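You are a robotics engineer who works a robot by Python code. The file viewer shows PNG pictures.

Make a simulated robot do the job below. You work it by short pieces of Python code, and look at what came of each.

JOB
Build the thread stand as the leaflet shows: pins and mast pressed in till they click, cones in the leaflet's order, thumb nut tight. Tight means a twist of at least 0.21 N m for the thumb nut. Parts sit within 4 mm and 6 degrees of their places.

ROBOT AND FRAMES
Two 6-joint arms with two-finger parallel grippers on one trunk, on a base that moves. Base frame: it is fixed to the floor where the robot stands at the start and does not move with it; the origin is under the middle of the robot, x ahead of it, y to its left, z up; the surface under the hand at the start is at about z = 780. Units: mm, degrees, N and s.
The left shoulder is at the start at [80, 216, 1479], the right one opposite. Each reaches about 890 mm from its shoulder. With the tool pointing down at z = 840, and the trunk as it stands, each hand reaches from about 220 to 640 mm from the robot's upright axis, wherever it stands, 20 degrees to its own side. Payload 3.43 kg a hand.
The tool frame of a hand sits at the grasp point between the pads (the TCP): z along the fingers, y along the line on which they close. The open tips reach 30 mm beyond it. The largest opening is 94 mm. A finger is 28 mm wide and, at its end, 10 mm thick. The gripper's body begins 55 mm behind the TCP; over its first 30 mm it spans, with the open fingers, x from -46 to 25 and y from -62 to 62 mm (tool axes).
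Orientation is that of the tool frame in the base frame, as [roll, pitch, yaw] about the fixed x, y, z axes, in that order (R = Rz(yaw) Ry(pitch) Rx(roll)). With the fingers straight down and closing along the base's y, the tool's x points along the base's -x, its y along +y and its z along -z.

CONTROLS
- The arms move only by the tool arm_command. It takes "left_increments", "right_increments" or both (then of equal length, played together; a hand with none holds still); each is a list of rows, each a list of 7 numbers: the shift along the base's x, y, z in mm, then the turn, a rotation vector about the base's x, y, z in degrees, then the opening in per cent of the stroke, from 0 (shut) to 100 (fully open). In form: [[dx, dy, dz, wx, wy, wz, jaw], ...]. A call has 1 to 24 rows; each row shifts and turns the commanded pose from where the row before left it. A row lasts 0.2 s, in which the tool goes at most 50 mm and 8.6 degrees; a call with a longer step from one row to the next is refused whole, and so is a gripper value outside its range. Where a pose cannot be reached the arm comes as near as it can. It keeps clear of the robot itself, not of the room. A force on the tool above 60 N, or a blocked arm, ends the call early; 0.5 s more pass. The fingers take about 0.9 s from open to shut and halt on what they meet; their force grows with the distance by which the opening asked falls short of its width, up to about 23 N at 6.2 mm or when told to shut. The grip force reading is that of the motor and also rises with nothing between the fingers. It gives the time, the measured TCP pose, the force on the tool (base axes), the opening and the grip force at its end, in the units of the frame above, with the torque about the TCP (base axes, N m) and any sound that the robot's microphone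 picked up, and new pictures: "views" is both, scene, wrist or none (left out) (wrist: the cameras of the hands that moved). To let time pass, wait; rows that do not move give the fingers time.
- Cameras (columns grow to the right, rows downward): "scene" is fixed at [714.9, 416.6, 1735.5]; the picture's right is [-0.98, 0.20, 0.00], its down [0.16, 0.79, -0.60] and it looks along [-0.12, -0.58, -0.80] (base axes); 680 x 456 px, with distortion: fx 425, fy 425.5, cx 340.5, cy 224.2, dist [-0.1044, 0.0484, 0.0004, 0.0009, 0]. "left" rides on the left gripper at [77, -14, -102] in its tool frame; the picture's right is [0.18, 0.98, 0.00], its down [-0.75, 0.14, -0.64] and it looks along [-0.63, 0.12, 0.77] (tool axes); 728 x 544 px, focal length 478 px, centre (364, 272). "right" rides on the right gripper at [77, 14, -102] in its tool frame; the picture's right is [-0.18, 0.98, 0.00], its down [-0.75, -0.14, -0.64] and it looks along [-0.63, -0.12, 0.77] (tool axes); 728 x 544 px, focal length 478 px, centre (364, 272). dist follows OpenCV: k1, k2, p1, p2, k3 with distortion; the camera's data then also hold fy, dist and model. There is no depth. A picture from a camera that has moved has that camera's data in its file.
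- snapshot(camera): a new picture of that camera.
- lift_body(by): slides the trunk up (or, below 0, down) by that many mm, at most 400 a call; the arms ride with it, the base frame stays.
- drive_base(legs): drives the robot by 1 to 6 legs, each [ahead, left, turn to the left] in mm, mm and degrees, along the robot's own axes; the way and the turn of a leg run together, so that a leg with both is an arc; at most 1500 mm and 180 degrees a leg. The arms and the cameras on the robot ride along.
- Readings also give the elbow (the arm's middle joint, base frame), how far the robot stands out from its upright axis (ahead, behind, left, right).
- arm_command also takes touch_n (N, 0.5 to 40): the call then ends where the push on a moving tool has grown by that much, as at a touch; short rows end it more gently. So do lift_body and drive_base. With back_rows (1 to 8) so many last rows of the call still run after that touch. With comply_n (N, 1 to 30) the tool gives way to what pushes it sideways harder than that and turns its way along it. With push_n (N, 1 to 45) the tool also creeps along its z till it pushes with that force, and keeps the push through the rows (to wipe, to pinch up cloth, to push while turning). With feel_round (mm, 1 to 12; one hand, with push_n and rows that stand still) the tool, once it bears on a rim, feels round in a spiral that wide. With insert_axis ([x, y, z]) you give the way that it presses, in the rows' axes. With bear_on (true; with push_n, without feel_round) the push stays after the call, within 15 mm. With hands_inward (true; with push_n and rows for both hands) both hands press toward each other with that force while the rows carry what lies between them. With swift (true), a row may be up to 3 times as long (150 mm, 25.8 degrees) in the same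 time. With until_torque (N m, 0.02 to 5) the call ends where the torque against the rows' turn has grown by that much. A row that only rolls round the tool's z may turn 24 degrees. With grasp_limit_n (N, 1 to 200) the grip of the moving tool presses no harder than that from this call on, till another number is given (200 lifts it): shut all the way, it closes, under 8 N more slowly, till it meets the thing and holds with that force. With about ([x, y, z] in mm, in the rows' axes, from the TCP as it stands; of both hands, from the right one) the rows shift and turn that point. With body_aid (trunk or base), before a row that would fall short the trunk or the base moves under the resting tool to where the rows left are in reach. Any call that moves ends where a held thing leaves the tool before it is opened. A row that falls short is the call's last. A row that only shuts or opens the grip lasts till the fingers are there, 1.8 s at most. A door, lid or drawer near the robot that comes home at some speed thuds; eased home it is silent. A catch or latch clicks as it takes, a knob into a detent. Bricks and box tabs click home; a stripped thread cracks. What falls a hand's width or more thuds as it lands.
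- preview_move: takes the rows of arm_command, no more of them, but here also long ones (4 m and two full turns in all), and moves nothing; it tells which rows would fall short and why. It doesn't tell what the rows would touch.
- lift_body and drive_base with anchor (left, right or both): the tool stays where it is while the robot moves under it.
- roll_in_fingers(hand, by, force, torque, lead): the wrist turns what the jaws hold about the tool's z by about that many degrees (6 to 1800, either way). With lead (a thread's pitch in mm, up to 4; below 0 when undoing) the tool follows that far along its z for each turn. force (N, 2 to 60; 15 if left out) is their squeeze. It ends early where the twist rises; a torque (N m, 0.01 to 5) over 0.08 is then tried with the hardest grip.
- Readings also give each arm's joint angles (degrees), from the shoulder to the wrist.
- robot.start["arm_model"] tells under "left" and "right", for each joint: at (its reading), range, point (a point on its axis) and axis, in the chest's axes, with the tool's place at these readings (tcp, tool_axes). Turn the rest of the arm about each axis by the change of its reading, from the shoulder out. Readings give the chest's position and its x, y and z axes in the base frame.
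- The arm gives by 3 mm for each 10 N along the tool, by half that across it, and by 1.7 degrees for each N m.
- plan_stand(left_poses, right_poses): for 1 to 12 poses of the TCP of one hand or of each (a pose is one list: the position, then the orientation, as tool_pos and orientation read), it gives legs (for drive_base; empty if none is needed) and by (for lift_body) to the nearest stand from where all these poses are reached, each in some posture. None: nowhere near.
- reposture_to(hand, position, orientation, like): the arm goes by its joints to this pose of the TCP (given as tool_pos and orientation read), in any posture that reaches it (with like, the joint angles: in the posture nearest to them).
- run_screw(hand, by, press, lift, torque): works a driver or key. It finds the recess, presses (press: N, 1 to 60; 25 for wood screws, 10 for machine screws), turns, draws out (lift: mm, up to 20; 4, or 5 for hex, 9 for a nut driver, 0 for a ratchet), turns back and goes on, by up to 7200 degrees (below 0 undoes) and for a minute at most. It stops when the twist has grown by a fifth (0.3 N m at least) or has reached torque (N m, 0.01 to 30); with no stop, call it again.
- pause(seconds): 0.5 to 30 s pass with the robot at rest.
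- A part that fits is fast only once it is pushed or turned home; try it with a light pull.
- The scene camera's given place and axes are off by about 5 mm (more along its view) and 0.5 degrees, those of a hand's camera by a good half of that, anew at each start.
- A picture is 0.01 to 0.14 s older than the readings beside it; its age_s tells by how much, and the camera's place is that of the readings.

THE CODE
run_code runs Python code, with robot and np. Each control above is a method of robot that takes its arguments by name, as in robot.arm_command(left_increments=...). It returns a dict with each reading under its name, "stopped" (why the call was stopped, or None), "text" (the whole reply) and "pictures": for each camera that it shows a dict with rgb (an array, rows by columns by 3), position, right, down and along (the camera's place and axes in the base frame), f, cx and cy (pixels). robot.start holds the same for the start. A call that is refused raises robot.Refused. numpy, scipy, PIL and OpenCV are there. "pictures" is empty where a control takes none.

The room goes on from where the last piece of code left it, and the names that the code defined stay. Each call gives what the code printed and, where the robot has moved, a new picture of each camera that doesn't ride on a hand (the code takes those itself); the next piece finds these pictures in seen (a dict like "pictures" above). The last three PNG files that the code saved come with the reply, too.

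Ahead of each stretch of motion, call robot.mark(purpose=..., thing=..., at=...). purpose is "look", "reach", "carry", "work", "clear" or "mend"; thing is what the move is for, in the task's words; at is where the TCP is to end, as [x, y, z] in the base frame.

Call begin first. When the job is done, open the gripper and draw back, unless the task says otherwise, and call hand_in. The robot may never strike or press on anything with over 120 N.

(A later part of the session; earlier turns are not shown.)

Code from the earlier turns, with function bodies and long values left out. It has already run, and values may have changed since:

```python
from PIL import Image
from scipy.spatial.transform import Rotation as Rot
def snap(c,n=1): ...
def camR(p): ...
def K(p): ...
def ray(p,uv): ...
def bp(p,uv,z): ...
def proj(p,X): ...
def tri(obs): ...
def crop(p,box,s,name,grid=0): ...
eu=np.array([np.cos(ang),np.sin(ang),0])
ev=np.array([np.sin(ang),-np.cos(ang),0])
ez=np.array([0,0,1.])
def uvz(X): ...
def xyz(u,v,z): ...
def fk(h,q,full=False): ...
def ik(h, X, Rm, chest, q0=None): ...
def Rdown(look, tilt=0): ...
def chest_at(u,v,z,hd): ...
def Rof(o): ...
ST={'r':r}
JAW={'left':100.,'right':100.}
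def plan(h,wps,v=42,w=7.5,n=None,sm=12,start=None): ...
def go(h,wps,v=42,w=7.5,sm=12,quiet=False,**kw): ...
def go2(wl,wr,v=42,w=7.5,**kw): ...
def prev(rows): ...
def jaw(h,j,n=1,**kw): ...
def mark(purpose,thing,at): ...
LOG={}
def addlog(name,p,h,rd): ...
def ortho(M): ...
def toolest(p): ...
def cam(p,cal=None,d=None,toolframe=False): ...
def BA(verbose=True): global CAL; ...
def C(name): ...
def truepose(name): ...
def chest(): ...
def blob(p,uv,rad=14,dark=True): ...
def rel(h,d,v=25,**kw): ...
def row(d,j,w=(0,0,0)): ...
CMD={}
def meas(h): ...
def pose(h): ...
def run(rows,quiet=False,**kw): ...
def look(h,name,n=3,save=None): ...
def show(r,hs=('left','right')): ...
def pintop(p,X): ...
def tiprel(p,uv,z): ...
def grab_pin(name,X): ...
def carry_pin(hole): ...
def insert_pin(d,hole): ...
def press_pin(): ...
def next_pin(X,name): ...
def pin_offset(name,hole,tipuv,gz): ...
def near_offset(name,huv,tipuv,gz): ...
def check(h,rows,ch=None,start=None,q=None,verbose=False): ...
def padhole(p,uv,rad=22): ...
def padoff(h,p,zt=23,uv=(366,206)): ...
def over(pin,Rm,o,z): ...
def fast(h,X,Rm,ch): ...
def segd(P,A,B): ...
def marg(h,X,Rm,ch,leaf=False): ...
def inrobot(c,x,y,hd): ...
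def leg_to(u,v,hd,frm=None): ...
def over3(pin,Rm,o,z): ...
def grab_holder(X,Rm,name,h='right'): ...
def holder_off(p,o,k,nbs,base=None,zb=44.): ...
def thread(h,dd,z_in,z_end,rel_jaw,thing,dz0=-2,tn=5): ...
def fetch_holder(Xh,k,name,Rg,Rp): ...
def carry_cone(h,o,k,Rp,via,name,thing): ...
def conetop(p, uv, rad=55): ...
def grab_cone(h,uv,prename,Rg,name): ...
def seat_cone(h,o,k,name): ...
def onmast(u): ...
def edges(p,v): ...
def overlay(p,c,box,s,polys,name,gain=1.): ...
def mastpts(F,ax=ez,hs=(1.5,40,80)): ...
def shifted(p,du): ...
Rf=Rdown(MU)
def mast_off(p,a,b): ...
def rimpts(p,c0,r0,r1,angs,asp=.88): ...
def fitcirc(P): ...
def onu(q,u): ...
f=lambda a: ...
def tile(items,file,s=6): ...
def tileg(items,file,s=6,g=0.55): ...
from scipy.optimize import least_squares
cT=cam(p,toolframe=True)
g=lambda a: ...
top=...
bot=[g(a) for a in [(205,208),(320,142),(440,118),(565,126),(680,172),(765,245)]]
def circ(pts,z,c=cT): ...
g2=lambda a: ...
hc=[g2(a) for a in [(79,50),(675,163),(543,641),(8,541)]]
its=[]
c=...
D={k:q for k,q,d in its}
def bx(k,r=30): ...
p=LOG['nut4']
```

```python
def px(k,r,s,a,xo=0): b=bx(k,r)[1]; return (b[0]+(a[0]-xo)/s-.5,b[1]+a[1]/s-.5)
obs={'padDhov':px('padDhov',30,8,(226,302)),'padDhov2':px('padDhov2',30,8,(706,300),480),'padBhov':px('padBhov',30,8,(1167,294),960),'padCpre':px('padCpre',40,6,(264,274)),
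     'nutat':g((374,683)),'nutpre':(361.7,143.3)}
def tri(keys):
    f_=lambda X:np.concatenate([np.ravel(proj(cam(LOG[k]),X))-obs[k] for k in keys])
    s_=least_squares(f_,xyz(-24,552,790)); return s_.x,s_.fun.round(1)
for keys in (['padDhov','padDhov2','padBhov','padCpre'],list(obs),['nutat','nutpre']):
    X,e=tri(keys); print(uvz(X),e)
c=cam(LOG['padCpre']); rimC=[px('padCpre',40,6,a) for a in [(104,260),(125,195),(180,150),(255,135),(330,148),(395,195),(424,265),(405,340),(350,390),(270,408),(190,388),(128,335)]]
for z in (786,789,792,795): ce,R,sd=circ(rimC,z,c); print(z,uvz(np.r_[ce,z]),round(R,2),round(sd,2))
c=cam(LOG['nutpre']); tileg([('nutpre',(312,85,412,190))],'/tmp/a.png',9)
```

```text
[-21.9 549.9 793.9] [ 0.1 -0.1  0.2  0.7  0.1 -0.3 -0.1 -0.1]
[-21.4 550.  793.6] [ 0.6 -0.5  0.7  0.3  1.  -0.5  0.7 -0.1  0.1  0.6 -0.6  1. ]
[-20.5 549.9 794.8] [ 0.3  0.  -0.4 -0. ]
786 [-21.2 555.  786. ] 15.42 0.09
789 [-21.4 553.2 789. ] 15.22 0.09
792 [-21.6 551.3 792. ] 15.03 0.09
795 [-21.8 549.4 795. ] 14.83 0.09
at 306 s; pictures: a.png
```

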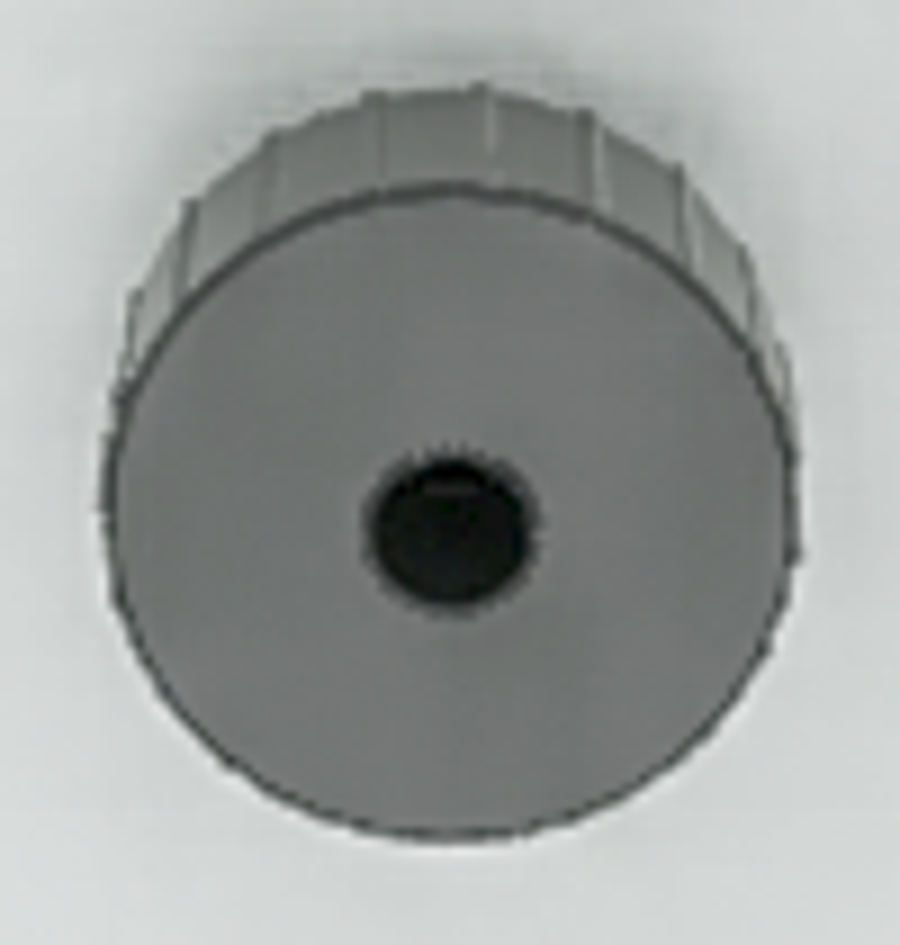

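```python
oN=np.array([3.6,0.3,19.4])
t,Rt=meas('left'); zt=Rt[:,2]
nutc=t+Rt@np.array([3.6,0.3,33.]); S0=xyz(197.8,473.5,nutc[2]+1.0); d=S0-nutc
print(uvz(nutc),d.round(2))
Rback=Rot.from_rotvec(-zt*np.radians(243)).as_matrix()@Rt
w=np.degrees(Rot.from_matrix(Rf@Rback.T).as_rotvec()); print(w)
mark('mend','thumb nut',S0-Rf@np.array([3.6,0.3,33.]))
rows=[row(d*.85,0,-zt*7)]+[row([0,0,0],0,-zt*16)]+[row([0,0,0],0,-zt*22)]*9+[row([0,0,0],0,-zt*15),row([0,0,0],0,-zt*7+w*.7)]
try:
    r=run({'left':rows},about=[float(a) for a in Rt@np.array([3.6,0.3,33.])*np.array([1,1,0])])
    p=look('left','nut6',4)
    crop(p,(320,80,430,190),9,'/tmp/a.png',10)
    te=toolest(p); print(uvz(te[0]), uvz(te[0]+te[1]@oN))
except robot.Refused as e: print('refused',e)
```

```text
[ 194.8  470.  1099.5] [ 4.3 -1.6  1. ]
[-0.5 -0.   0. ]
t 309.2 stopped None chest z 1493.8
  left uvz [ 193.   471.9 1131.7] ori [-179.7, 0.2, 29.2] F [-0.5, -0.8, 0.6] T [-0.01, 0.0, 0.04] w 28.1 gf 22.8 q [-14.9, 54.8, 0.0, 45.8, -0.2, -100.5, 105.4]
[ 193.9  472.1 1132.7] [ 197.5  472.4 1113.2]
at 309 s; pictures: scene, a.png
```

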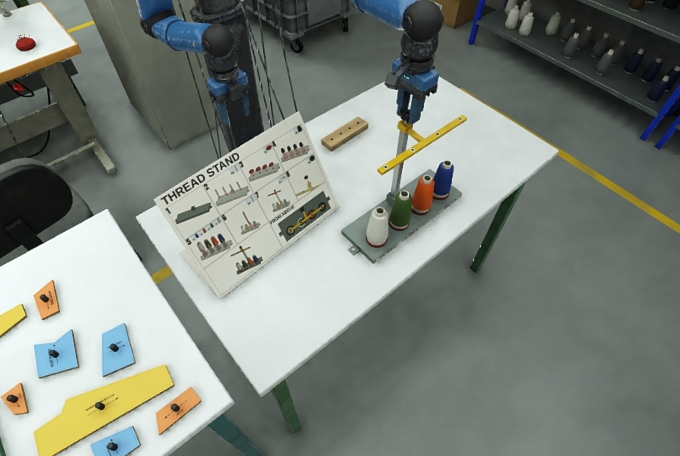

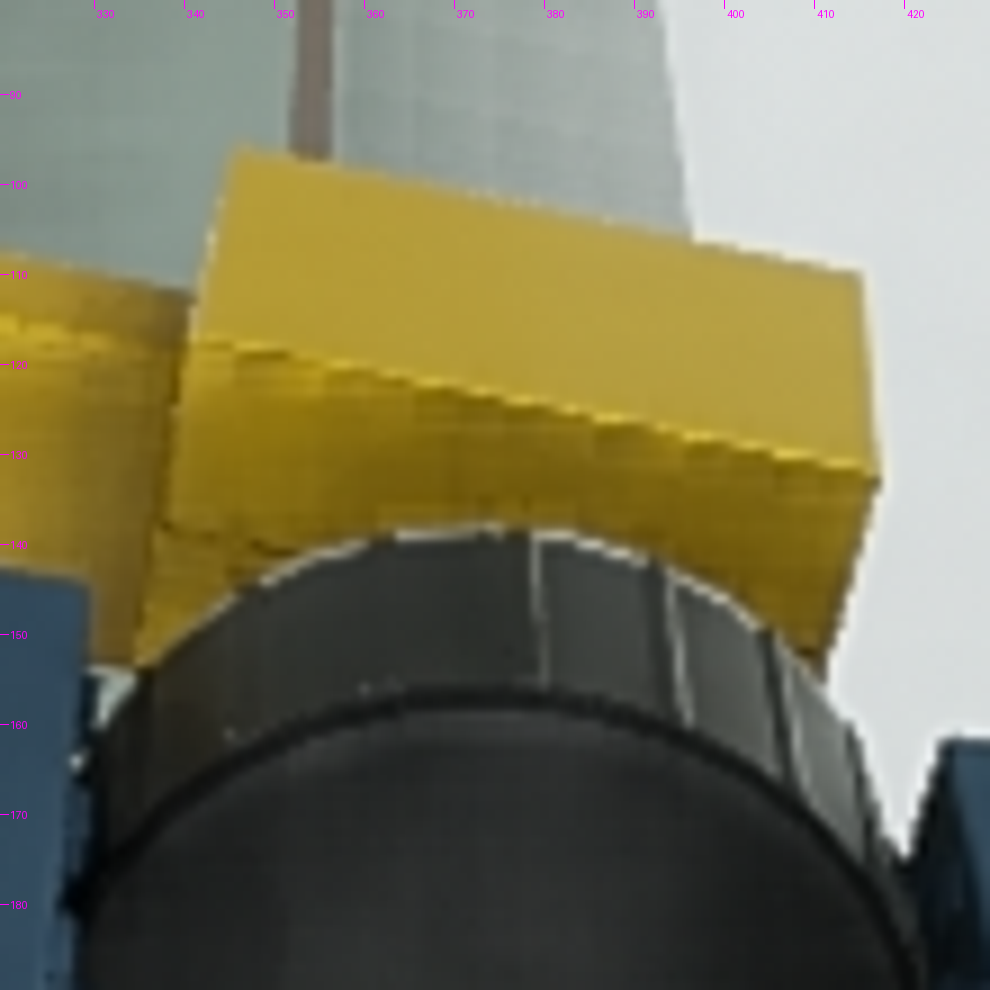

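```python
p=LOG['nut6']; c=cam(p)
f=lambda a:(320+a[0]/9-.5,80+a[1]/9-.5)
for z,pts in ((1084,[f((191,333)),f((882,474))]),(1064.6,[f((232,144)),f((862,272))])):
    A=[uvz(bp(c,q,z)) for q in pts]; print(z,A,np.linalg.norm(A[0]-A[1]).round(2),(A[0]+A[1])/2)
print([onu(f(q),205) for q in [(331,150),(335,5),(692,235),(661,5)]])
te=toolest(p); print(uvz(te[0]+te[1]@oN),uvz(te[0]+te[1]@np.array([3.6,.3,35.])))
```

```text
1084 [array([ 210. ,  459.5, 1084. ]), array([ 209.4,  485.7, 1084. ])] 26.17 [ 209.7  472.6 1084. ]
1064.6 [array([ 210.1,  460.4, 1064.6]), array([ 209.7,  486.5, 1064.6])] 26.06 [ 209.9  473.4 1064.6]
[array([ 205. ,  465.1, 1049.1]), array([ 205. ,  465. , 1030.3]), array([ 205. ,  481.2, 1051.2]), array([ 205. ,  481.1, 1021.3])]
[ 197.5  472.4 1113.2] [ 197.4  472.3 1097.6]
at 309 s; pictures: none, as the robot has not moved
```

```python
d=-0.3*eu+0.5*ev
t,_=meas('left'); mark('carry','thumb nut',t+d-6*ez)
rows=[row(d-1.5*ez,0)]+[row(-1.5*ez,0)]*7
r=run({'left':rows},touch_n=5)
p=look('left','nut7',4)
crop(p,(320,80,430,190),9,'/tmp/a.png',10)
te=toolest(p); print(uvz(te[0]), uvz(te[0]+te[1]@oN))
```

```text
t 311.7 stopped stopped in row 8 (left hand): the force on the tool changed by as much as was asked; the commanded pose now lies on the row's line, as far along as the tool got chest z 1493.8
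  left uvz [ 193.6  472.7 1124.8] ori [-179.9, 0.2, 29.1] F [-0.1, 0.7, 0.7] T [-0.04, -0.03, 0.02] w 28.1 gf 23.0 q [-14.9, 54.5, 0.0, 45.1, -0.2, -99.5, 105.3]
  > stopped in row 8 (left hand): the force on the tool changed by as much as was asked; the commanded pose now lies on the row's line, as far along as the tool got
[ 194.1  473.3 1124.7] [ 197.7  473.6 1105.3]
at 312 s; pictures: scene, a.png
```

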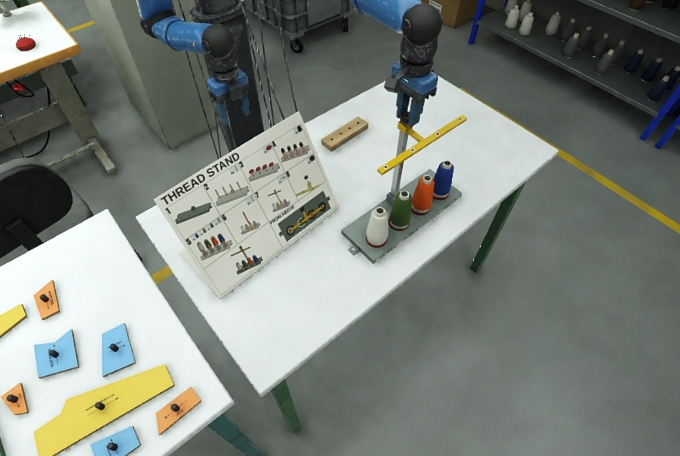

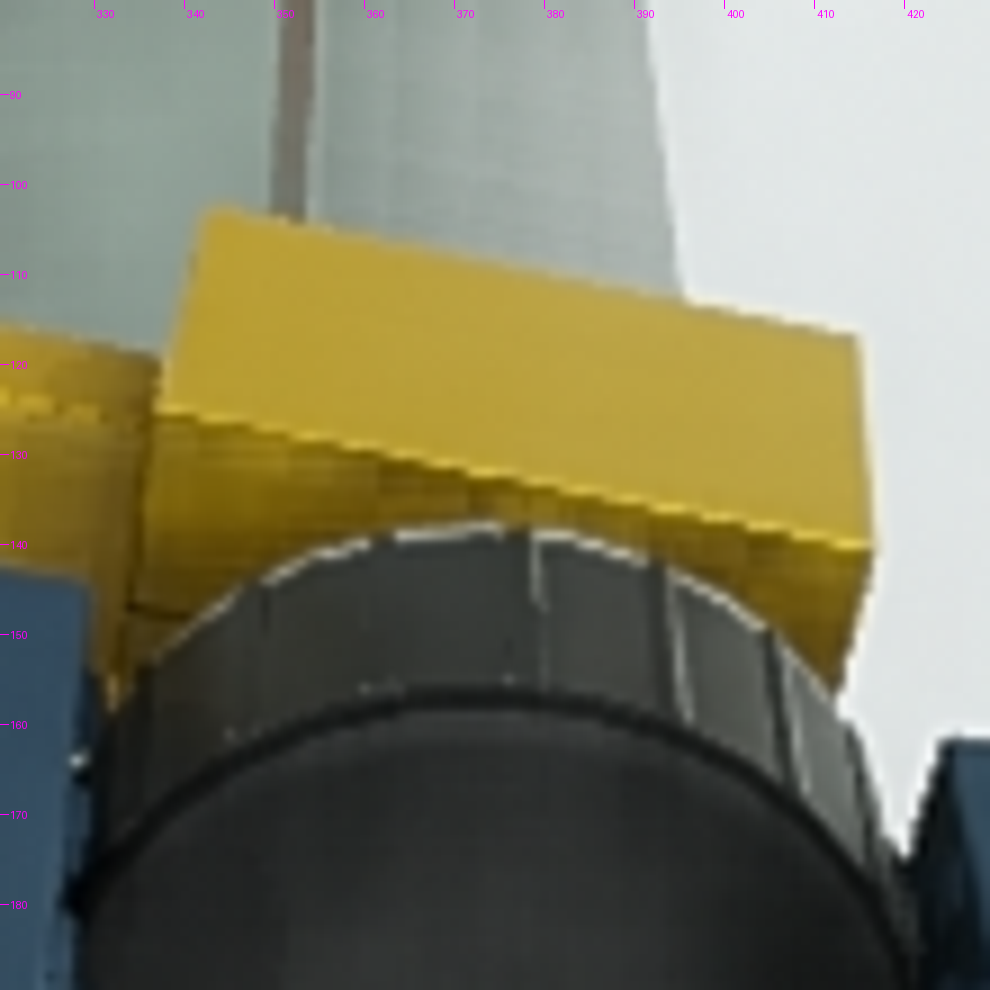

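```python
t,Rt=meas('left'); zt=Rt[:,2]
mark('work','thumb nut',xyz(197.7,473.3,1120))
rows=[row([0,0,0],0,zt*4),row([0,0,0],0,zt*12)]+[row([0,0,0],0,zt*18)]*13+[row([0,0,0],0,zt*10)]
ab=[float(a) for a in Rt@np.array([3.6,0.2,0])]
r=run({'left':rows},push_n=4,until_torque=0.15,about=ab)
p=look('left','nut8',4,'/tmp/a.png')
crop(p,(300,70,440,250),5,'/tmp/b.png',10)
te=toolest(p); print(uvz(te[0]), uvz(te[0]+te[1]@oN))
```

```text
t 315.3 stopped None chest z 1494.4
  left uvz [ 199.9  477.6 1122.4] ori [-179.8, -0.5, 129.0] F [1.1, 0.4, 4.9] T [-0.05, -0.22, 0.01] w 28.1 gf 23.3 q [-15.4, 53.6, 0.0, 46.6, -0.2, -99.9, -154.2]
[ 199.5  477.4 1123.5] [ 199.1  473.7 1104.1]
at 315 s; pictures: scene, a.png, b.png
```

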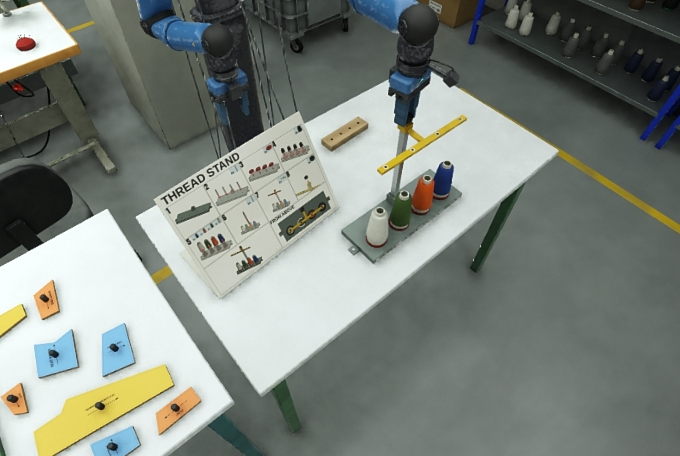

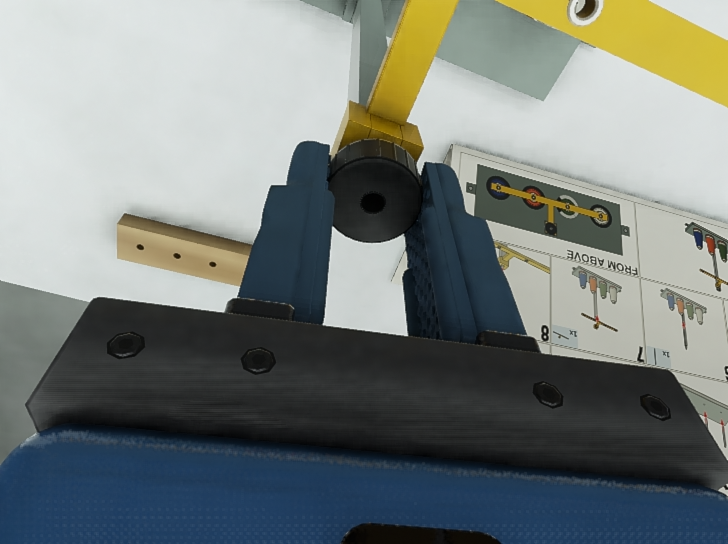

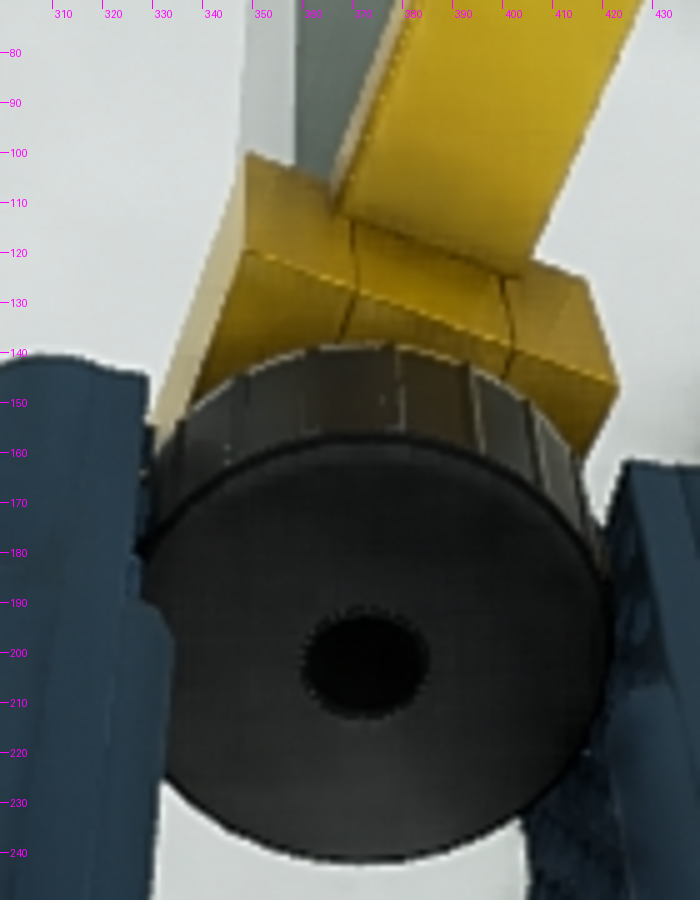

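```python
t,Rt=meas('left'); zt=Rt[:,2]
dc=Rt@np.array([3.3,0.1,0]); dc[2]=0
Rback=Rot.from_rotvec(-zt*np.radians(260)).as_matrix()@Rt
J=45
rows=[row([0,0,1.8],J),row([0,0,0],J),row([0,0,0],J),row(dc,J,-zt*7),row([0,0,0],J,-zt*18)]+[row([0,0,0],J,-zt*23.5)]*9+[row([0,0,0],J,-zt*16),row([0,0,0],J,-zt*7.5)]
r=run({'left':rows})
p=look('left','nut9',4)
crop(p,(310,90,440,250),6,'/tmp/a.png',10)
te=toolest(p); print(uvz(te[0]))
```

```text
t 319.0 stopped None chest z 1494.1
  left uvz [ 197.7  473.1 1122.6] ori [-179.4, 0.4, 29.0] F [0.9, 0.1, -0.2] T [-0.02, 0.01, -0.02] w 42.2 gf 0.3 q [-15.4, 54.2, 0.0, 45.4, -0.6, -99.2, 105.7]
[ 197.7  473.6 1123.2]
at 319 s; pictures: scene, a.png
```

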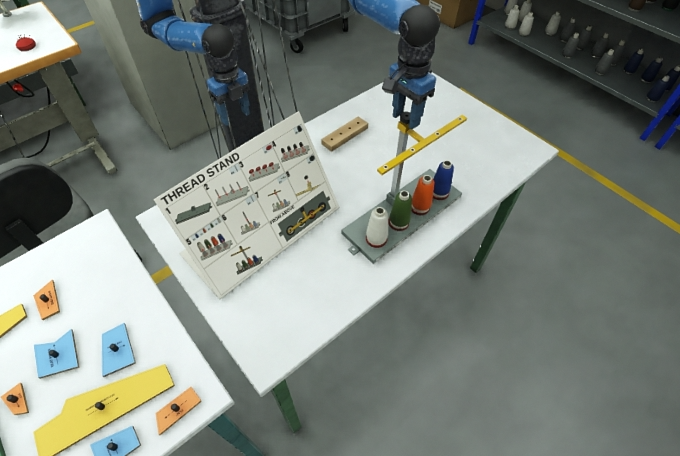

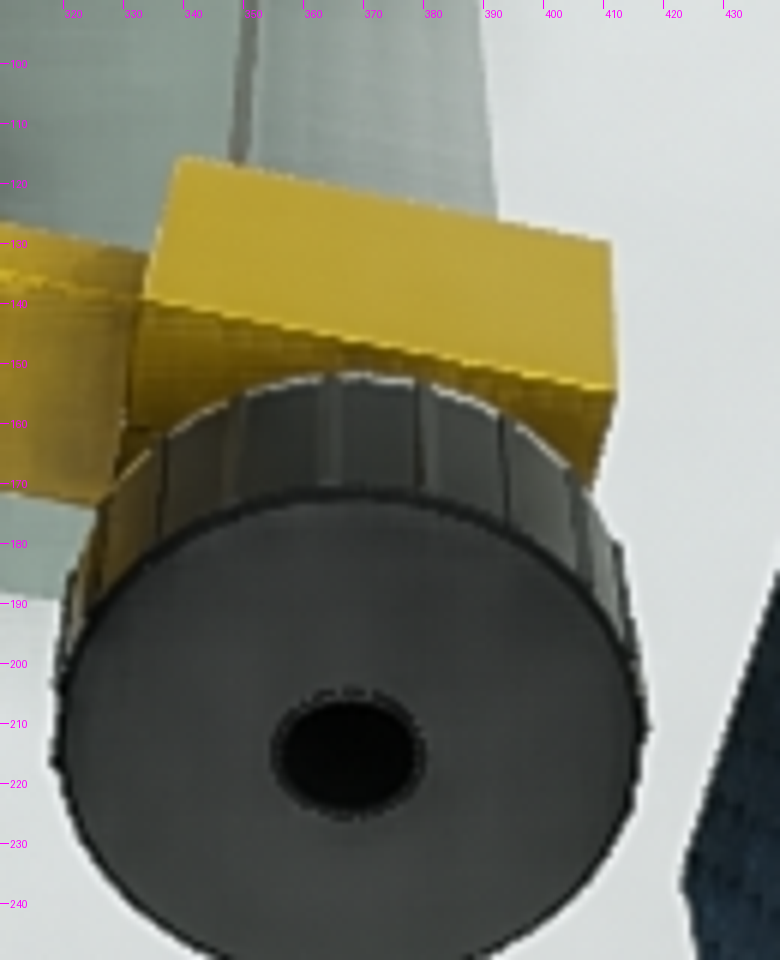

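```python
def gap(name,hole,c1,c2,zguess=19):
    # mast axis from hub's near top edge (26 mm wide); nut top = hole ray at the axis
    p=LOG[name]; c=cam(p)
    zs=np.arange(1078,1092,.05); wd=[abs(np.linalg.norm(bp(c,c1,z)-bp(c,c2,z))-26.0) for z in zs]; zh=zs[np.argmin(wd)]
    out=[]
    for z in (zh,1084.5):
        m=(bp(c,c1,z)+bp(c,c2,z))/2; u=m@eu-13
        zn=np.arange(1090,1120,.02); k=np.argmin([abs(bp(c,hole,q)@eu-u) for q in zn]); X=bp(c,hole,zn[k]); te=toolest(p)
        out.append((round(z,2),round(zn[k]-z,2),(te[1].T@(X-te[0])).round(2)))
    return out
f9=lambda a:(320+a[0]/9-.5,80+a[1]/9-.5)
print('nut7',gap('nut7',g((466,622)),f9((154,405)),f9((877,543))))
print('nut6',gap('nut6',g((466,622)),f9((191,333)),f9((882,474))))
f6=lambda a:(310+a[0]/6-.5,90+a[1]/6-.5)
print('nut9',gap('nut9',f6((349,756)),f6((142,294)),f6((619,390))))
cT9=cam(LOG['nut9'],toolframe=True)
rim=[f6(a) for a in [(55,735),(75,645),(140,555),(230,507),(355,487),(470,508),(560,560),(620,635),(644,730),(630,815),(580,895),(500,952),(210,955),(120,895),(70,820)]]
for z in (17,18,19,20): ce,R,sd=circ(rim,z,cT9); print(z,ce.round(2),round(R,2),round(sd,2))
```

```text
nut7 [(np.float64(1084.95), np.float64(20.75), array([ 3.9,  0.3, 19. ])), (1084.5, np.float64(20.88), array([ 3.7,  0.3, 19.3]))]
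nut6 [(np.float64(1085.0), np.float64(27.66), array([ 3.2,  0.4, 20. ])), (1084.5, np.float64(27.82), array([ 3. ,  0.5, 20.3]))]
nut9 [(np.float64(1085.05), np.float64(20.11), array([-0.5, -0.5, 18.1])), (1084.5, np.float64(20.26), array([-0.7, -0.4, 18.5]))]
17 [ 0.4 -0.6] 14.84 0.09
18 [-0.2 -0.5] 14.96 0.09
19 [-0.9 -0.4] 15.08 0.09
20 [-1.5 -0.2] 15.21 0.09
at 319 s; pictures: none, as the robot has not moved
```

```python
t,Rt=meas('left'); te=toolest(LOG['nut9']); zt=te[1][:,2]
w=np.degrees(np.cross(zt,[0,0,-1.])); print(w.round(2))
d=te[1]@np.array([-0.4,-0.5,0])
r=run({'left':[row(d*.8,41,w*.8)]})
r=robot.roll_in_fingers(hand='left',by=1800,force=15,torque=0.3,lead=1.0); ST['r']=r; CMD.clear(); show(r,['left'])
JAW['left']=r['left_gripper_width']/0.94
p=look('left','nut10',4,'/tmp/b.png')
crop(p,(310,90,440,270),5,'/tmp/a.png',10)
```

```text
[-0.3 -0.7 -0. ]
t 319.8 stopped None chest z 1494.1
  left uvz [ 196.2  473.5 1123.4] ori [-179.8, 0.2, 28.9] F [-0.9, -1.0, -0.1] T [0.02, 0.02, 0.0] w 38.3 gf 0.0 q [-15.2, 54.7, 0.0, 44.4, -0.1, -98.9, 105.5]
t 383.3 stopped None chest z 1494.1
  left uvz [ 197.9  474.2 1120.4] ori [179.9, -0.3, 139.4] F [0.4, 0.4, 0.4] T [0.0, -0.01, 0.0] w 45.2 gf 0.0 q [-15.2, 54.6, 0.0, 44.1, -0.1, -98.4, -144.0]
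  > fingers rolled: 1150.0
  > strokes: 7
at 383 s; pictures: scene, b.png, a.png
```

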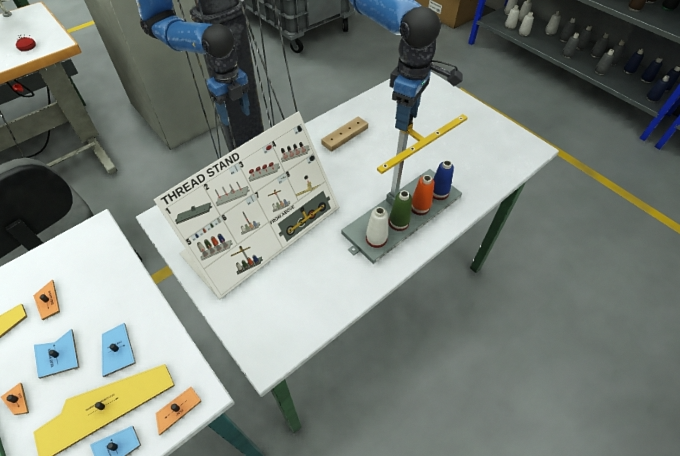

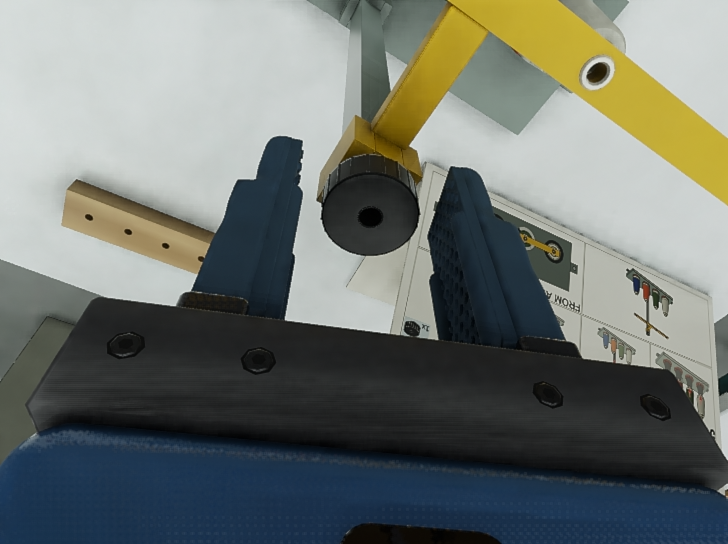

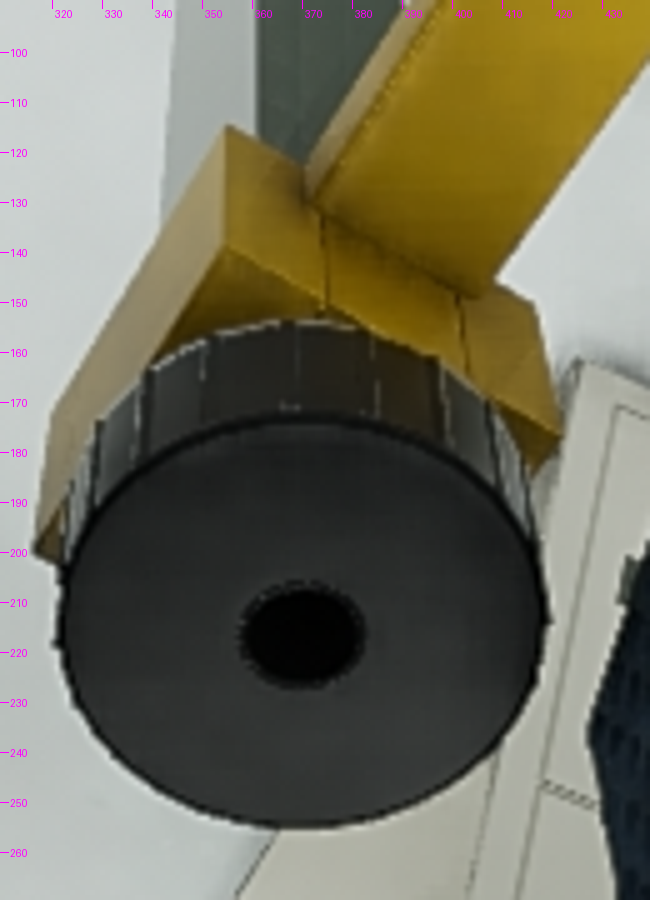

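```python
print(ST['r']['text']); print({k:v for k,v in ST['r'].items() if not k.startswith(('left_','right_','text','pictures'))})
p=LOG['nut10']; cT9=cam(p,toolframe=True); c=cam(p)
f5=lambda a:(310+a[0]/5-.5,90+a[1]/5-.5)
rim=[f5(a) for a in [(57,635),(75,550),(130,475),(210,428),(300,411),(400,428),(480,480),(530,550),(548,625),(535,700),(480,770),(400,815),(305,831),(210,817),(120,765),(72,700)]]
for z in (17,18,19): ce,R,sd=circ(rim,z,cT9); print(z,ce.round(2),round(R,2),round(sd,2))
cs=[f5((31,550)),f5((226,241)),f5((565,433))]
for z in (1083,1084,1085,1086):
    A=[uvz(bp(c,q,z)) for q in cs]; print(z,A,np.linalg.norm(A[0]-A[1]).round(2),np.linalg.norm(A[2]-A[1]).round(2),(A[0]+A[2])/2)
for z in (1100,1101,1102,1103): print(z,uvz(bp(c,f5((303,637)),z)))
print(uvz(toolest(p)[0]))
```

```text
clock: 383.3
left_tool_pos: [403.5, -318.1, 1120.4]
left_orientation: [179.9, -0.3, 139.4]
left_contact_force: [0.4, 0.4, 0.4]
left_mean force: [0.04, 0.18, -0.63]
left_torque: [0.0, -0.01, 0.0]
left_gripper_width: 45.2
left_finger_force: 0.0
left_joint angles: [-15.2, 54.6, 0.0, 44.1, -0.1, -98.4, -144.0]
left_elbow: [479.6, -628.5, 1314.0]
right_tool_pos: [810.8, -559.4, 1000.9]
right_orientation: [-179.7, 0.1, -60.9]
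right_contact_force: [0.1, 0.9, 0.0]
right_mean force: [0.02, -0.09, 0.1]
right_torque: [0.02, -0.04, 0.0]
right_gripper_width: 56.7
right_finger_force: 0.0
right_joint angles: [-6.3, -22.9, 0.0, 130.5, -0.2, -107.4, 5.8]
right_elbow: [991.6, -818.1, 1144.4]
trunk travel left (down, up): [-825.0, 15.0]
robot x, y, heading: [776.5, -903.7, 118.9]
stands out: [788.0, 377.0, 327.0, 356.0]
chest position: [777.3, -904.3, 1494.1]
chest axes: [[-0.4793, 0.8776, -0.0001], [-0.8776, -0.4793, 0.0], [0.0, 0.0001, 1.0]]
fingers rolled: 1150.0
strokes: 7
{'stopped': None, 'clock': 383.3, 'trunk travel left (down, up)': [-825.0, 15.0], 'robot x, y, heading': [776.5, -903.7, 118.9], 'stands out': [788.0, 377.0, 327.0, 356.0], 'chest position': [777.3, -904.3, 1494.1], 'chest axes': [[-0.4793, 0.8776, -0.0001], [-0.8776, -0.4793, 0.0], [0.0, 0.0001, 1.0]], 'fingers rolled': 1150.0, 'strokes': 7}
17 [-0.1  0.2] 14.94 0.14
18 [-0.8  0.3] 15.06 0.14
19 [-1.4  0.5] 15.19 0.15
1083 [array([ 185.4,  488. , 1083. ]), array([ 185.7,  461.9, 1083. ]), array([ 211.7,  462. , 1083. ])] 26.13 26.05 [ 198.6  475.  1083. ]
1084 [array([ 185.2,  487.5, 1084. ]), array([ 185.5,  461.5, 1084. ]), array([ 211.3,  461.6, 1084. ])] 25.94 25.87 [ 198.3  474.5 1084. ]
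1085 [array([ 185. ,  486.9, 1085. ]), array([ 185.2,  461.1, 1085. ]), array([ 210.9,  461.2, 1085. ])] 25.76 25.68 [ 198.   474.1 1085. ]
1086 [array([ 184.8,  486.3, 1086. ]), array([ 185. ,  460.7, 1086. ]), array([ 210.5,  460.8, 1086. ])] 25.57 25.5 [ 197.6  473.6 1086. ]
1100 [ 199.1  475.2 1100. ]
1101 [ 198.8  474.7 1101. ]
1102 [ 198.4  474.1 1102. ]
1103 [ 198.1  473.6 1103. ]
[ 197.8  473.5 1120.2]
at 383 s; pictures: none, as the robot has not moved
```

```python
mark('work','thumb nut',xyz(197.8,473.7,1118.8))
r=robot.roll_in_fingers(hand='left',by=1080,force=15,torque=0.3,lead=1.0); ST['r']=r; CMD.clear(); show(r,['left'])
JAW['left']=r['left_gripper_width']/0.94
p=look('left','nut11',4,'/tmp/b.png')
crop(p,(310,90,440,270),5,'/tmp/a.png',10)
```

```text
t 419.0 stopped the twist at the wrist rose to the torque asked for chest z 1494.1
  left uvz [ 197.4  471.4 1118.1] ori [-179.8, -0.3, 178.8] F [-0.2, 0.0, 0.4] T [0.01, 0.0, 0.0] w 46.2 gf 0.1 q [-15.3, 55.0, 0.0, 42.9, -0.3, -97.9, -104.6]
  > fingers rolled: 320.0
  > strokes: 4
  > stopped: the twist at the wrist rose to the torque asked for
at 419 s; pictures: scene, b.png, a.png
```

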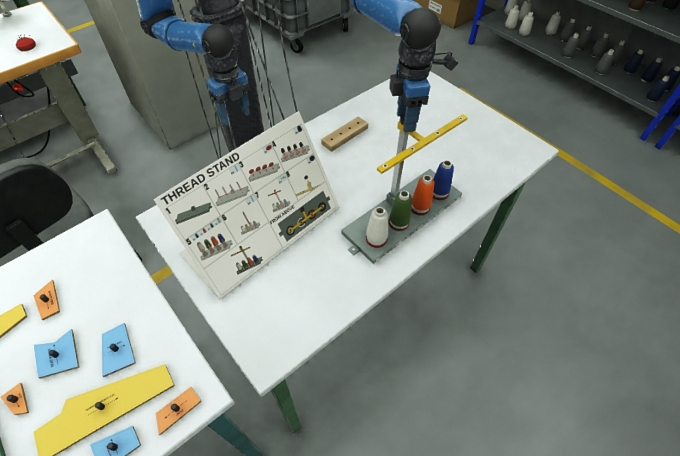

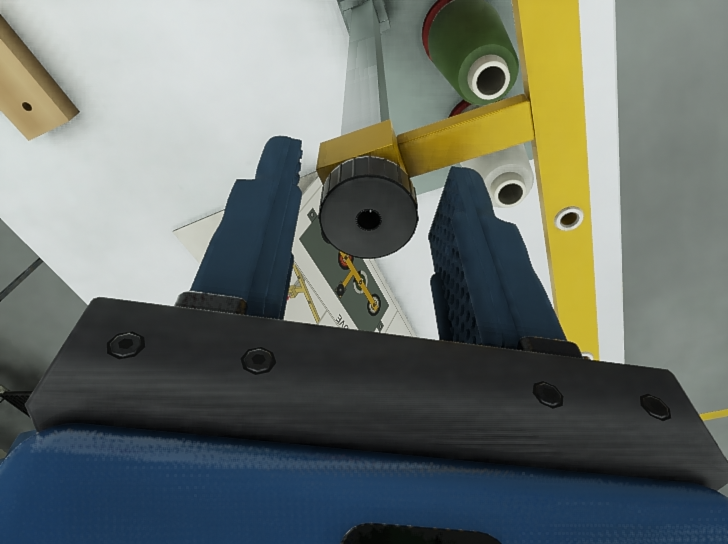

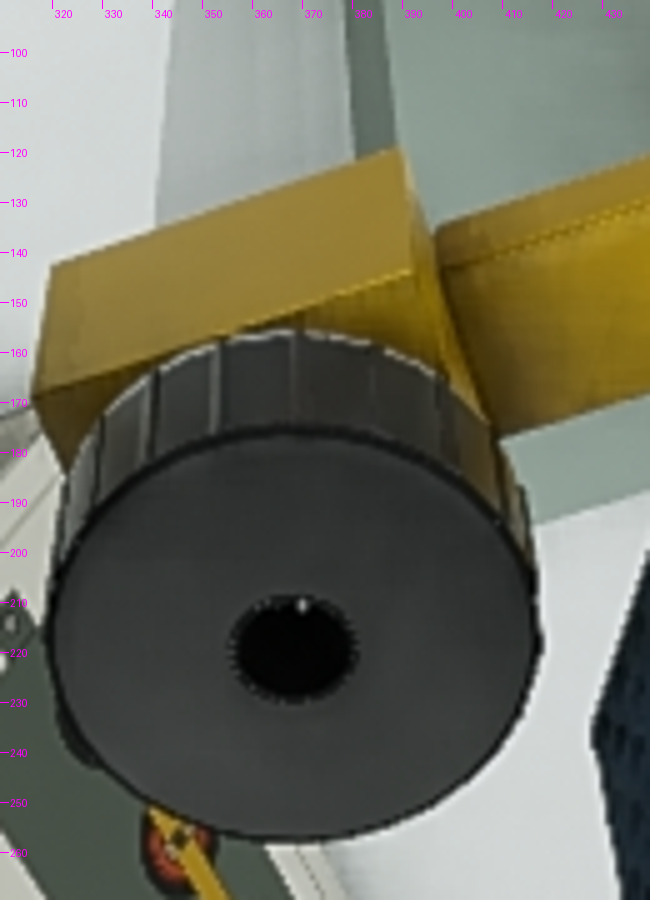

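```python
print(ST['r']['text'].split('chest axes')[1])
p=LOG['nut11']; cT9=cam(p,toolframe=True); c=cam(p)
rim=[f5(a) for a in [(49,650),(66,565),(120,490),(200,442),(295,425),(390,441),(470,490),(522,560),(540,640),(526,715),(470,785),(390,830),(295,845),(200,830),(115,780),(63,712)]]
for z in (16,17,18): ce,R,sd=circ(rim,z,cT9); print(z,ce.round(2),round(R,2),round(sd,2))
cs=[f5((30,398)),f5((415,268))]; cb=[f5((50,266)),f5((401,146))]
for z in (1083,1084,1085):
    A=[uvz(bp(c,q,z)) for q in cs]; B=[uvz(bp(c,q,z-20)) for q in cb]; print(z,A,np.linalg.norm(A[0]-A[1]).round(2),(A[0]+A[1])/2,'| bottom',np.linalg.norm(B[0]-B[1]).round(2),(B[0]+B[1])/2)
for z in (1099,1100,1101,1102): print(z,uvz(bp(c,f5((294,650)),z)))
print(uvz(toolest(p)[0]))
s=snap('scene',8); s0=seen['scene']
crop(s,(350,90,490,270),6,'/tmp/a.png')
```

```text
: [[-0.4793, 0.8776, -0.0003], [-0.8776, -0.4793, 0.0001], [-0.0001, 0.0003, 1.0]]
fingers rolled: 320.0
strokes: 4
stopped: the twist at the wrist rose to the torque asked for
16 [-0.5 -0.2] 14.92 0.13
17 [-1.2 -0.1] 15.05 0.13
18 [-1.8  0.1] 15.17 0.14
1083 [array([ 186. ,  486.2, 1083. ]), array([ 185.9,  460. , 1083. ])] 26.19 [ 186.   473.1 1083. ] | bottom 26.23 [ 186.   473.2 1063. ]
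1084 [array([ 185.6,  485.9, 1084. ]), array([ 185.5,  459.9, 1084. ])] 26.0 [ 185.5  472.9 1084. ] | bottom 26.07 [ 185.6  473.  1064. ]
1085 [array([ 185.1,  485.6, 1085. ]), array([ 185. ,  459.8, 1085. ])] 25.82 [ 185.1  472.7 1085. ] | bottom 25.9 [ 185.2  472.9 1065. ]
1099 [ 200.2  473.2 1099. ]
1100 [ 199.6  473.  1100. ]
1101 [ 198.9  472.8 1101. ]
1102 [ 198.3  472.5 1102. ]
[ 197.7  471.9 1118.6]
at 419 s; pictures: a.png
```

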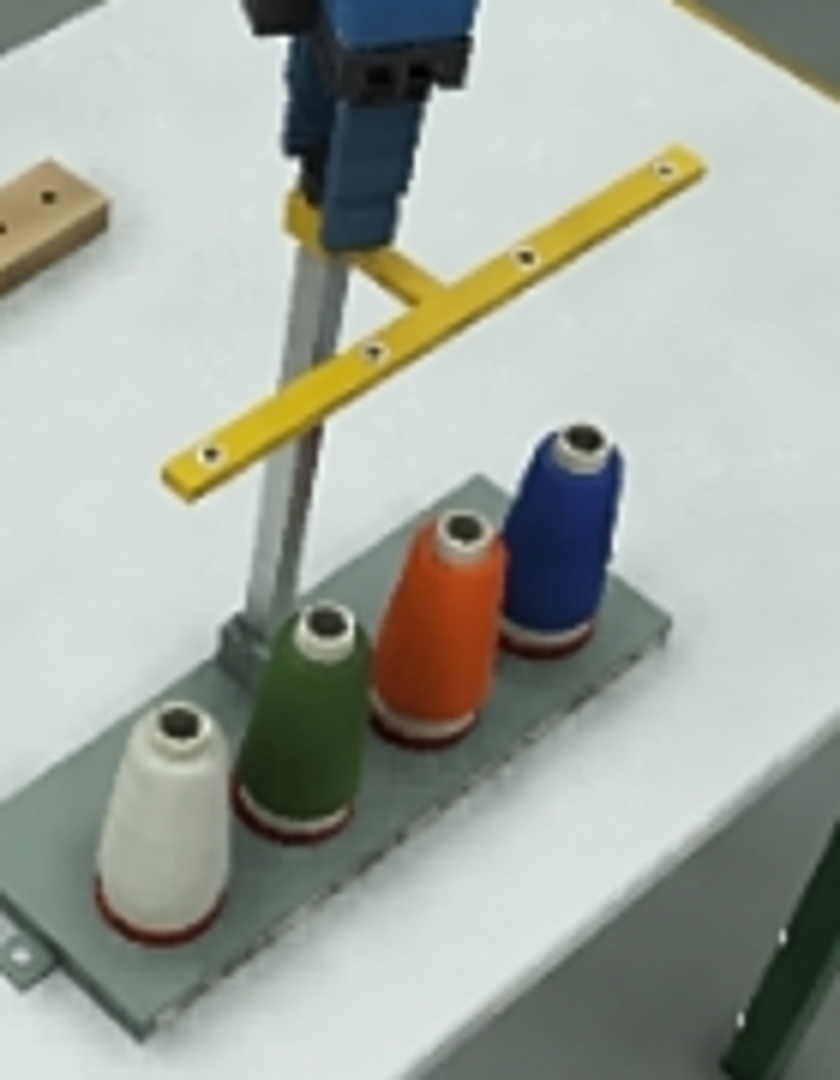

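```python
t,Rt=meas('left'); te=toolest(LOG['nut11']); zt=te[1][:,2]
d=te[1]@np.array([-0.7,-0.1,0])+3.0*ez
mark('work','thumb nut',t+d)
r=run({'left':[row(d*.6,42),row(d*.4,36),row([0,0,0],0)]})
if r['left_finger_force']<20: r=jaw('left',0)
p=look('left','nut12',4)
r=run({'left':[row([0,0,0],0,zt*0.4)]*22},until_torque=0.27)
p=look('left','nut13',4)
tileg([('nut12',(310,110,440,270)),('nut13',(310,110,440,270))],'/tmp/a.png',5,0.7)
```

```text
t 420.5 stopped None chest z 1494.1
  left uvz [ 199.2  473.1 1121.6] ori [-179.7, -0.3, 178.8] F [0.2, -0.8, -0.1] T [0.0, 0.0, 0.01] w 28.6 gf 22.7 q [-15.4, 54.9, 0.0, 43.7, -0.3, -98.8, -104.5]
t 421.6 stopped stopped in row 3 (left hand): the torque grew by the amount asked; the commanded pose is now the measured one chest z 1494.1
  left uvz [ 199.1  473.  1121.6] ori [-179.7, -0.2, 178.4] F [0.9, -1.1, -0.1] T [-0.03, 0.02, -0.07] w 28.7 gf 22.8 q [-15.4, 55.2, 0.0, 43.2, -0.2, -98.6, -105.0]
  > stopped in row 3 (left hand): the torque grew by the amount asked; the commanded pose is now the measured one
at 422 s; pictures: scene, a.png
```

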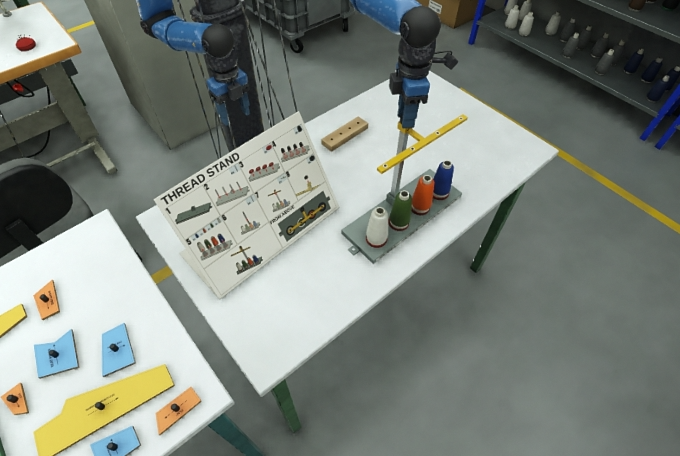

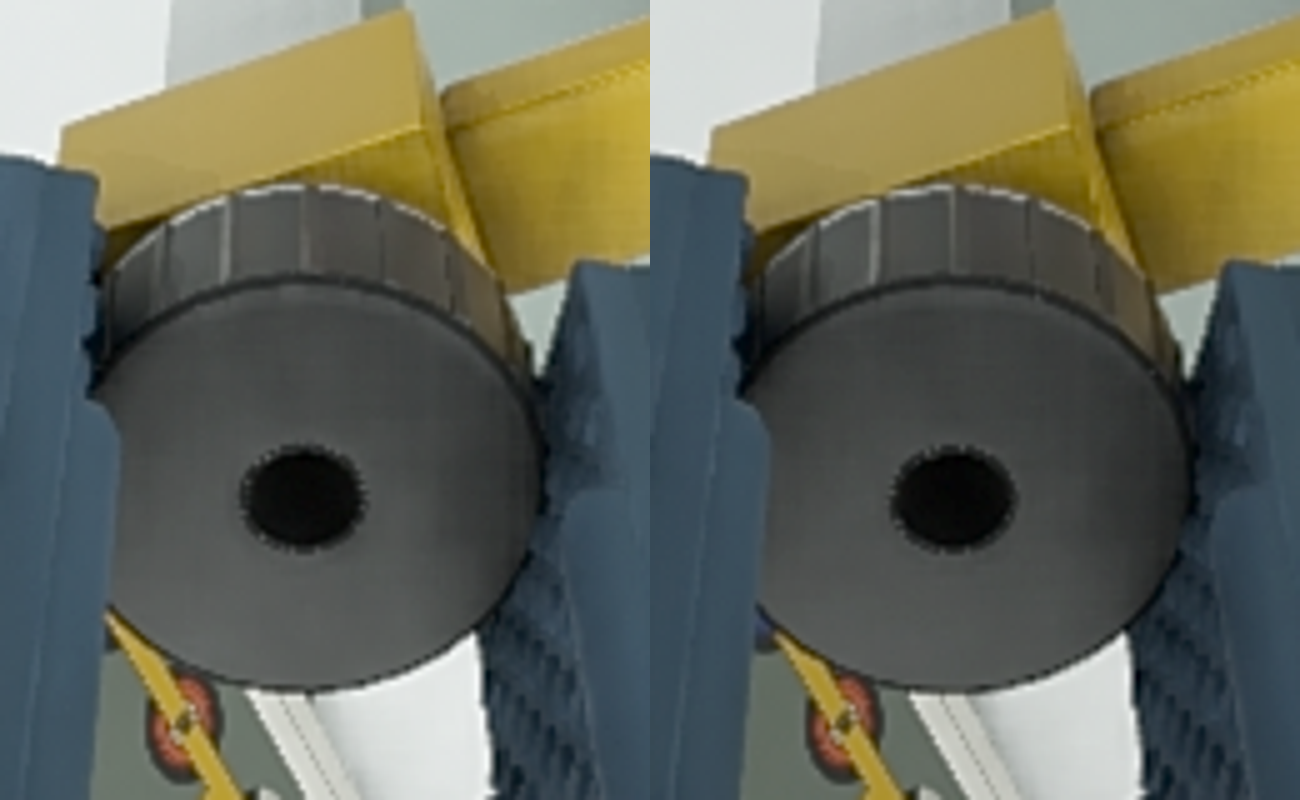

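```python
t,Rt=meas('left'); CMD.clear()
end=xyz(110,690,1170)
mark('clear','thumb nut',end)
rows=[row([0,0,0],55)]
JAW['left']=55
Rend=Rot.from_euler('z',75,degrees=True).as_matrix()@Rt
rows2=plan('left',[(t+[0,0,42],Rt,65,25),(xyz(180,530,1175),Rot.from_euler('z',18,degrees=True).as_matrix()@Rt,75),(end,Rend,85)],sm=6)
if check('left',rows2):
    r=run({'left':rows+rows2})
    p=look('left','final',4,'/tmp/b.png')
    s=snap('scene',8); crop(s,(330,90,490,280),5,'/tmp/a.png')
```

```text
left rows 13 max step 25 ik err 72.3 min elbow r 262 min elbow z 1143 wrist -115 elbow 44..123 J7 -105..-33
at 422 s; pictures: none, as the robot has not moved
```

```python
for end in (xyz(60,590,1140),xyz(80,580,1150),xyz(40,620,1110)):
    Rend=Rot.from_euler('z',45,degrees=True).as_matrix()@Rt
    rows2=plan('left',[(t+[0,0,36],Rt,65,22),(xyz(165,510,1160),Rot.from_euler('z',12,degrees=True).as_matrix()@Rt,75),(end,Rend,85)],sm=5)
    print(uvz(end),check('left',rows2,verbose=True))
```

```text
[ 199.1  473.  1133.1] [ -15.5   55.6    0.    44.2   -0.3 -100.1 -104.7] 0.0 409
    [ 199.   473.1 1154. ] [ -15.5   56.1    0.    47.    -0.3 -103.4 -104.8] 0.0 411
    [ 182.1  491.5 1158.8] [ -14.5   51.     0.    58.1   -0.3 -109.3  -99.9] 0.0 400
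    [ 161.4  512.7 1159.3] [ -13.1   46.     0.    68.    -0.2 -114.3  -94.1] 0.0 389
    [ 138.6  530.1 1155. ] [ -11.2   41.7    0.    74.4   -0.2 -115.   -88.8] 9.0 380
    [ 115.8  547.5 1150.6] [  -9.3   37.2    0.    80.9   -0.2 -115.   -83.6] 18.7 370
    [  93.   564.8 1146.3] [  -7.1   32.8    0.    87.1   -0.2 -115.   -78.6] 26.2 358
    [  70.3  582.2 1142. ] [  -4.8   28.6    0.    92.8   -0.1 -115.   -73.7] 32.0 347
    [  60.  590. 1140.] [  -3.7   26.8    0.    95.2   -0.1 -115.   -71.6] 34.1 343
left rows 9 max step 30 ik err 34.1 min elbow r 343 min elbow z 1188 wrist -115 elbow 44..95 J7 -105..-72
[  60.  590. 1140.] False
    [ 199.1  473.  1133.1] [ -15.5   55.6    0.    44.2   -0.3 -100.1 -104.7] 0.0 409
    [ 199.   473.1 1154. ] [ -15.5   56.1    0.    47.    -0.3 -103.4 -104.8] 0.0 411
    [ 182.1  491.5 1158.8] [ -14.5   51.     0.    58.1   -0.3 -109.3  -99.9] 0.0 400
    [ 162.1  512.4 1159.6] [ -13.1   46.1    0.    67.8   -0.2 -114.2  -94.1] 0.0 389
    [ 143.6  527.6 1157.5] [ -11.7   42.5    0.    73.5   -0.2 -115.   -88.4] 8.2 382
    [ 125.2  542.8 1155.3] [ -10.1   38.6    0.    79.2   -0.2 -115.   -82.7] 17.9 373
    [ 106.7  558.  1153.1] [  -8.5   34.7    0.    85.    -0.2 -115.   -77.2] 26.0 362
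    [  88.3  573.2 1151. ] [  -6.7   31.     0.    90.4   -0.1 -115.   -71.8] 32.7 352
    [  80.  580. 1150.] [  -5.9   29.3    0.    92.8   -0.1 -115.   -69.4] 35.3 348
left rows 9 max step 29 ik err 35.3 min elbow r 348 min elbow z 1196 wrist -115 elbow 44..93 J7 -105..-69
[  80.  580. 1150.] False
    [ 199.1  473.  1133.1] [ -15.5   55.6    0.    44.2   -0.3 -100.1 -104.7] 0.0 409
    [ 199.   473.1 1154. ] [ -15.5   56.1    0.    47.    -0.3 -103.4 -104.8] 0.0 411
    [ 182.1  491.5 1158.8] [ -14.5   51.     0.    58.1   -0.3 -109.3  -99.9] 0.0 400
    [ 160.6  513.8 1158.2] [ -13.    45.7    0.    68.3   -0.2 -114.3  -94.2] 0.0 388
    [ 133.6  537.7 1147.4] [ -10.9   39.7    0.    76.6   -0.2 -115.   -89.2] 9.7 374
    [ 106.4  561.5 1136.6] [  -8.5   33.7    0.    84.5   -0.2 -115.   -84.4] 18.3 358
    [  79.3  585.4 1125.7] [  -5.9   28.     0.    91.6   -0.2 -115.   -79.8] 23.7 342
    [  52.2  609.3 1114.9] [  -3.    22.8    0.    97.6   -0.2 -115.   -75.6] 26.6 328
    [  40.  620. 1110.] [  -1.5   20.7    0.   100.    -0.1 -115.   -73.8] 27.2 322
left rows 9 max step 38 ik err 27.2 min elbow r 322 min elbow z 1168 wrist -115 elbow 44..100 J7 -105..-74
[  40.  620. 1110.] False
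at 422 s; pictures: none, as the robot has not moved
```

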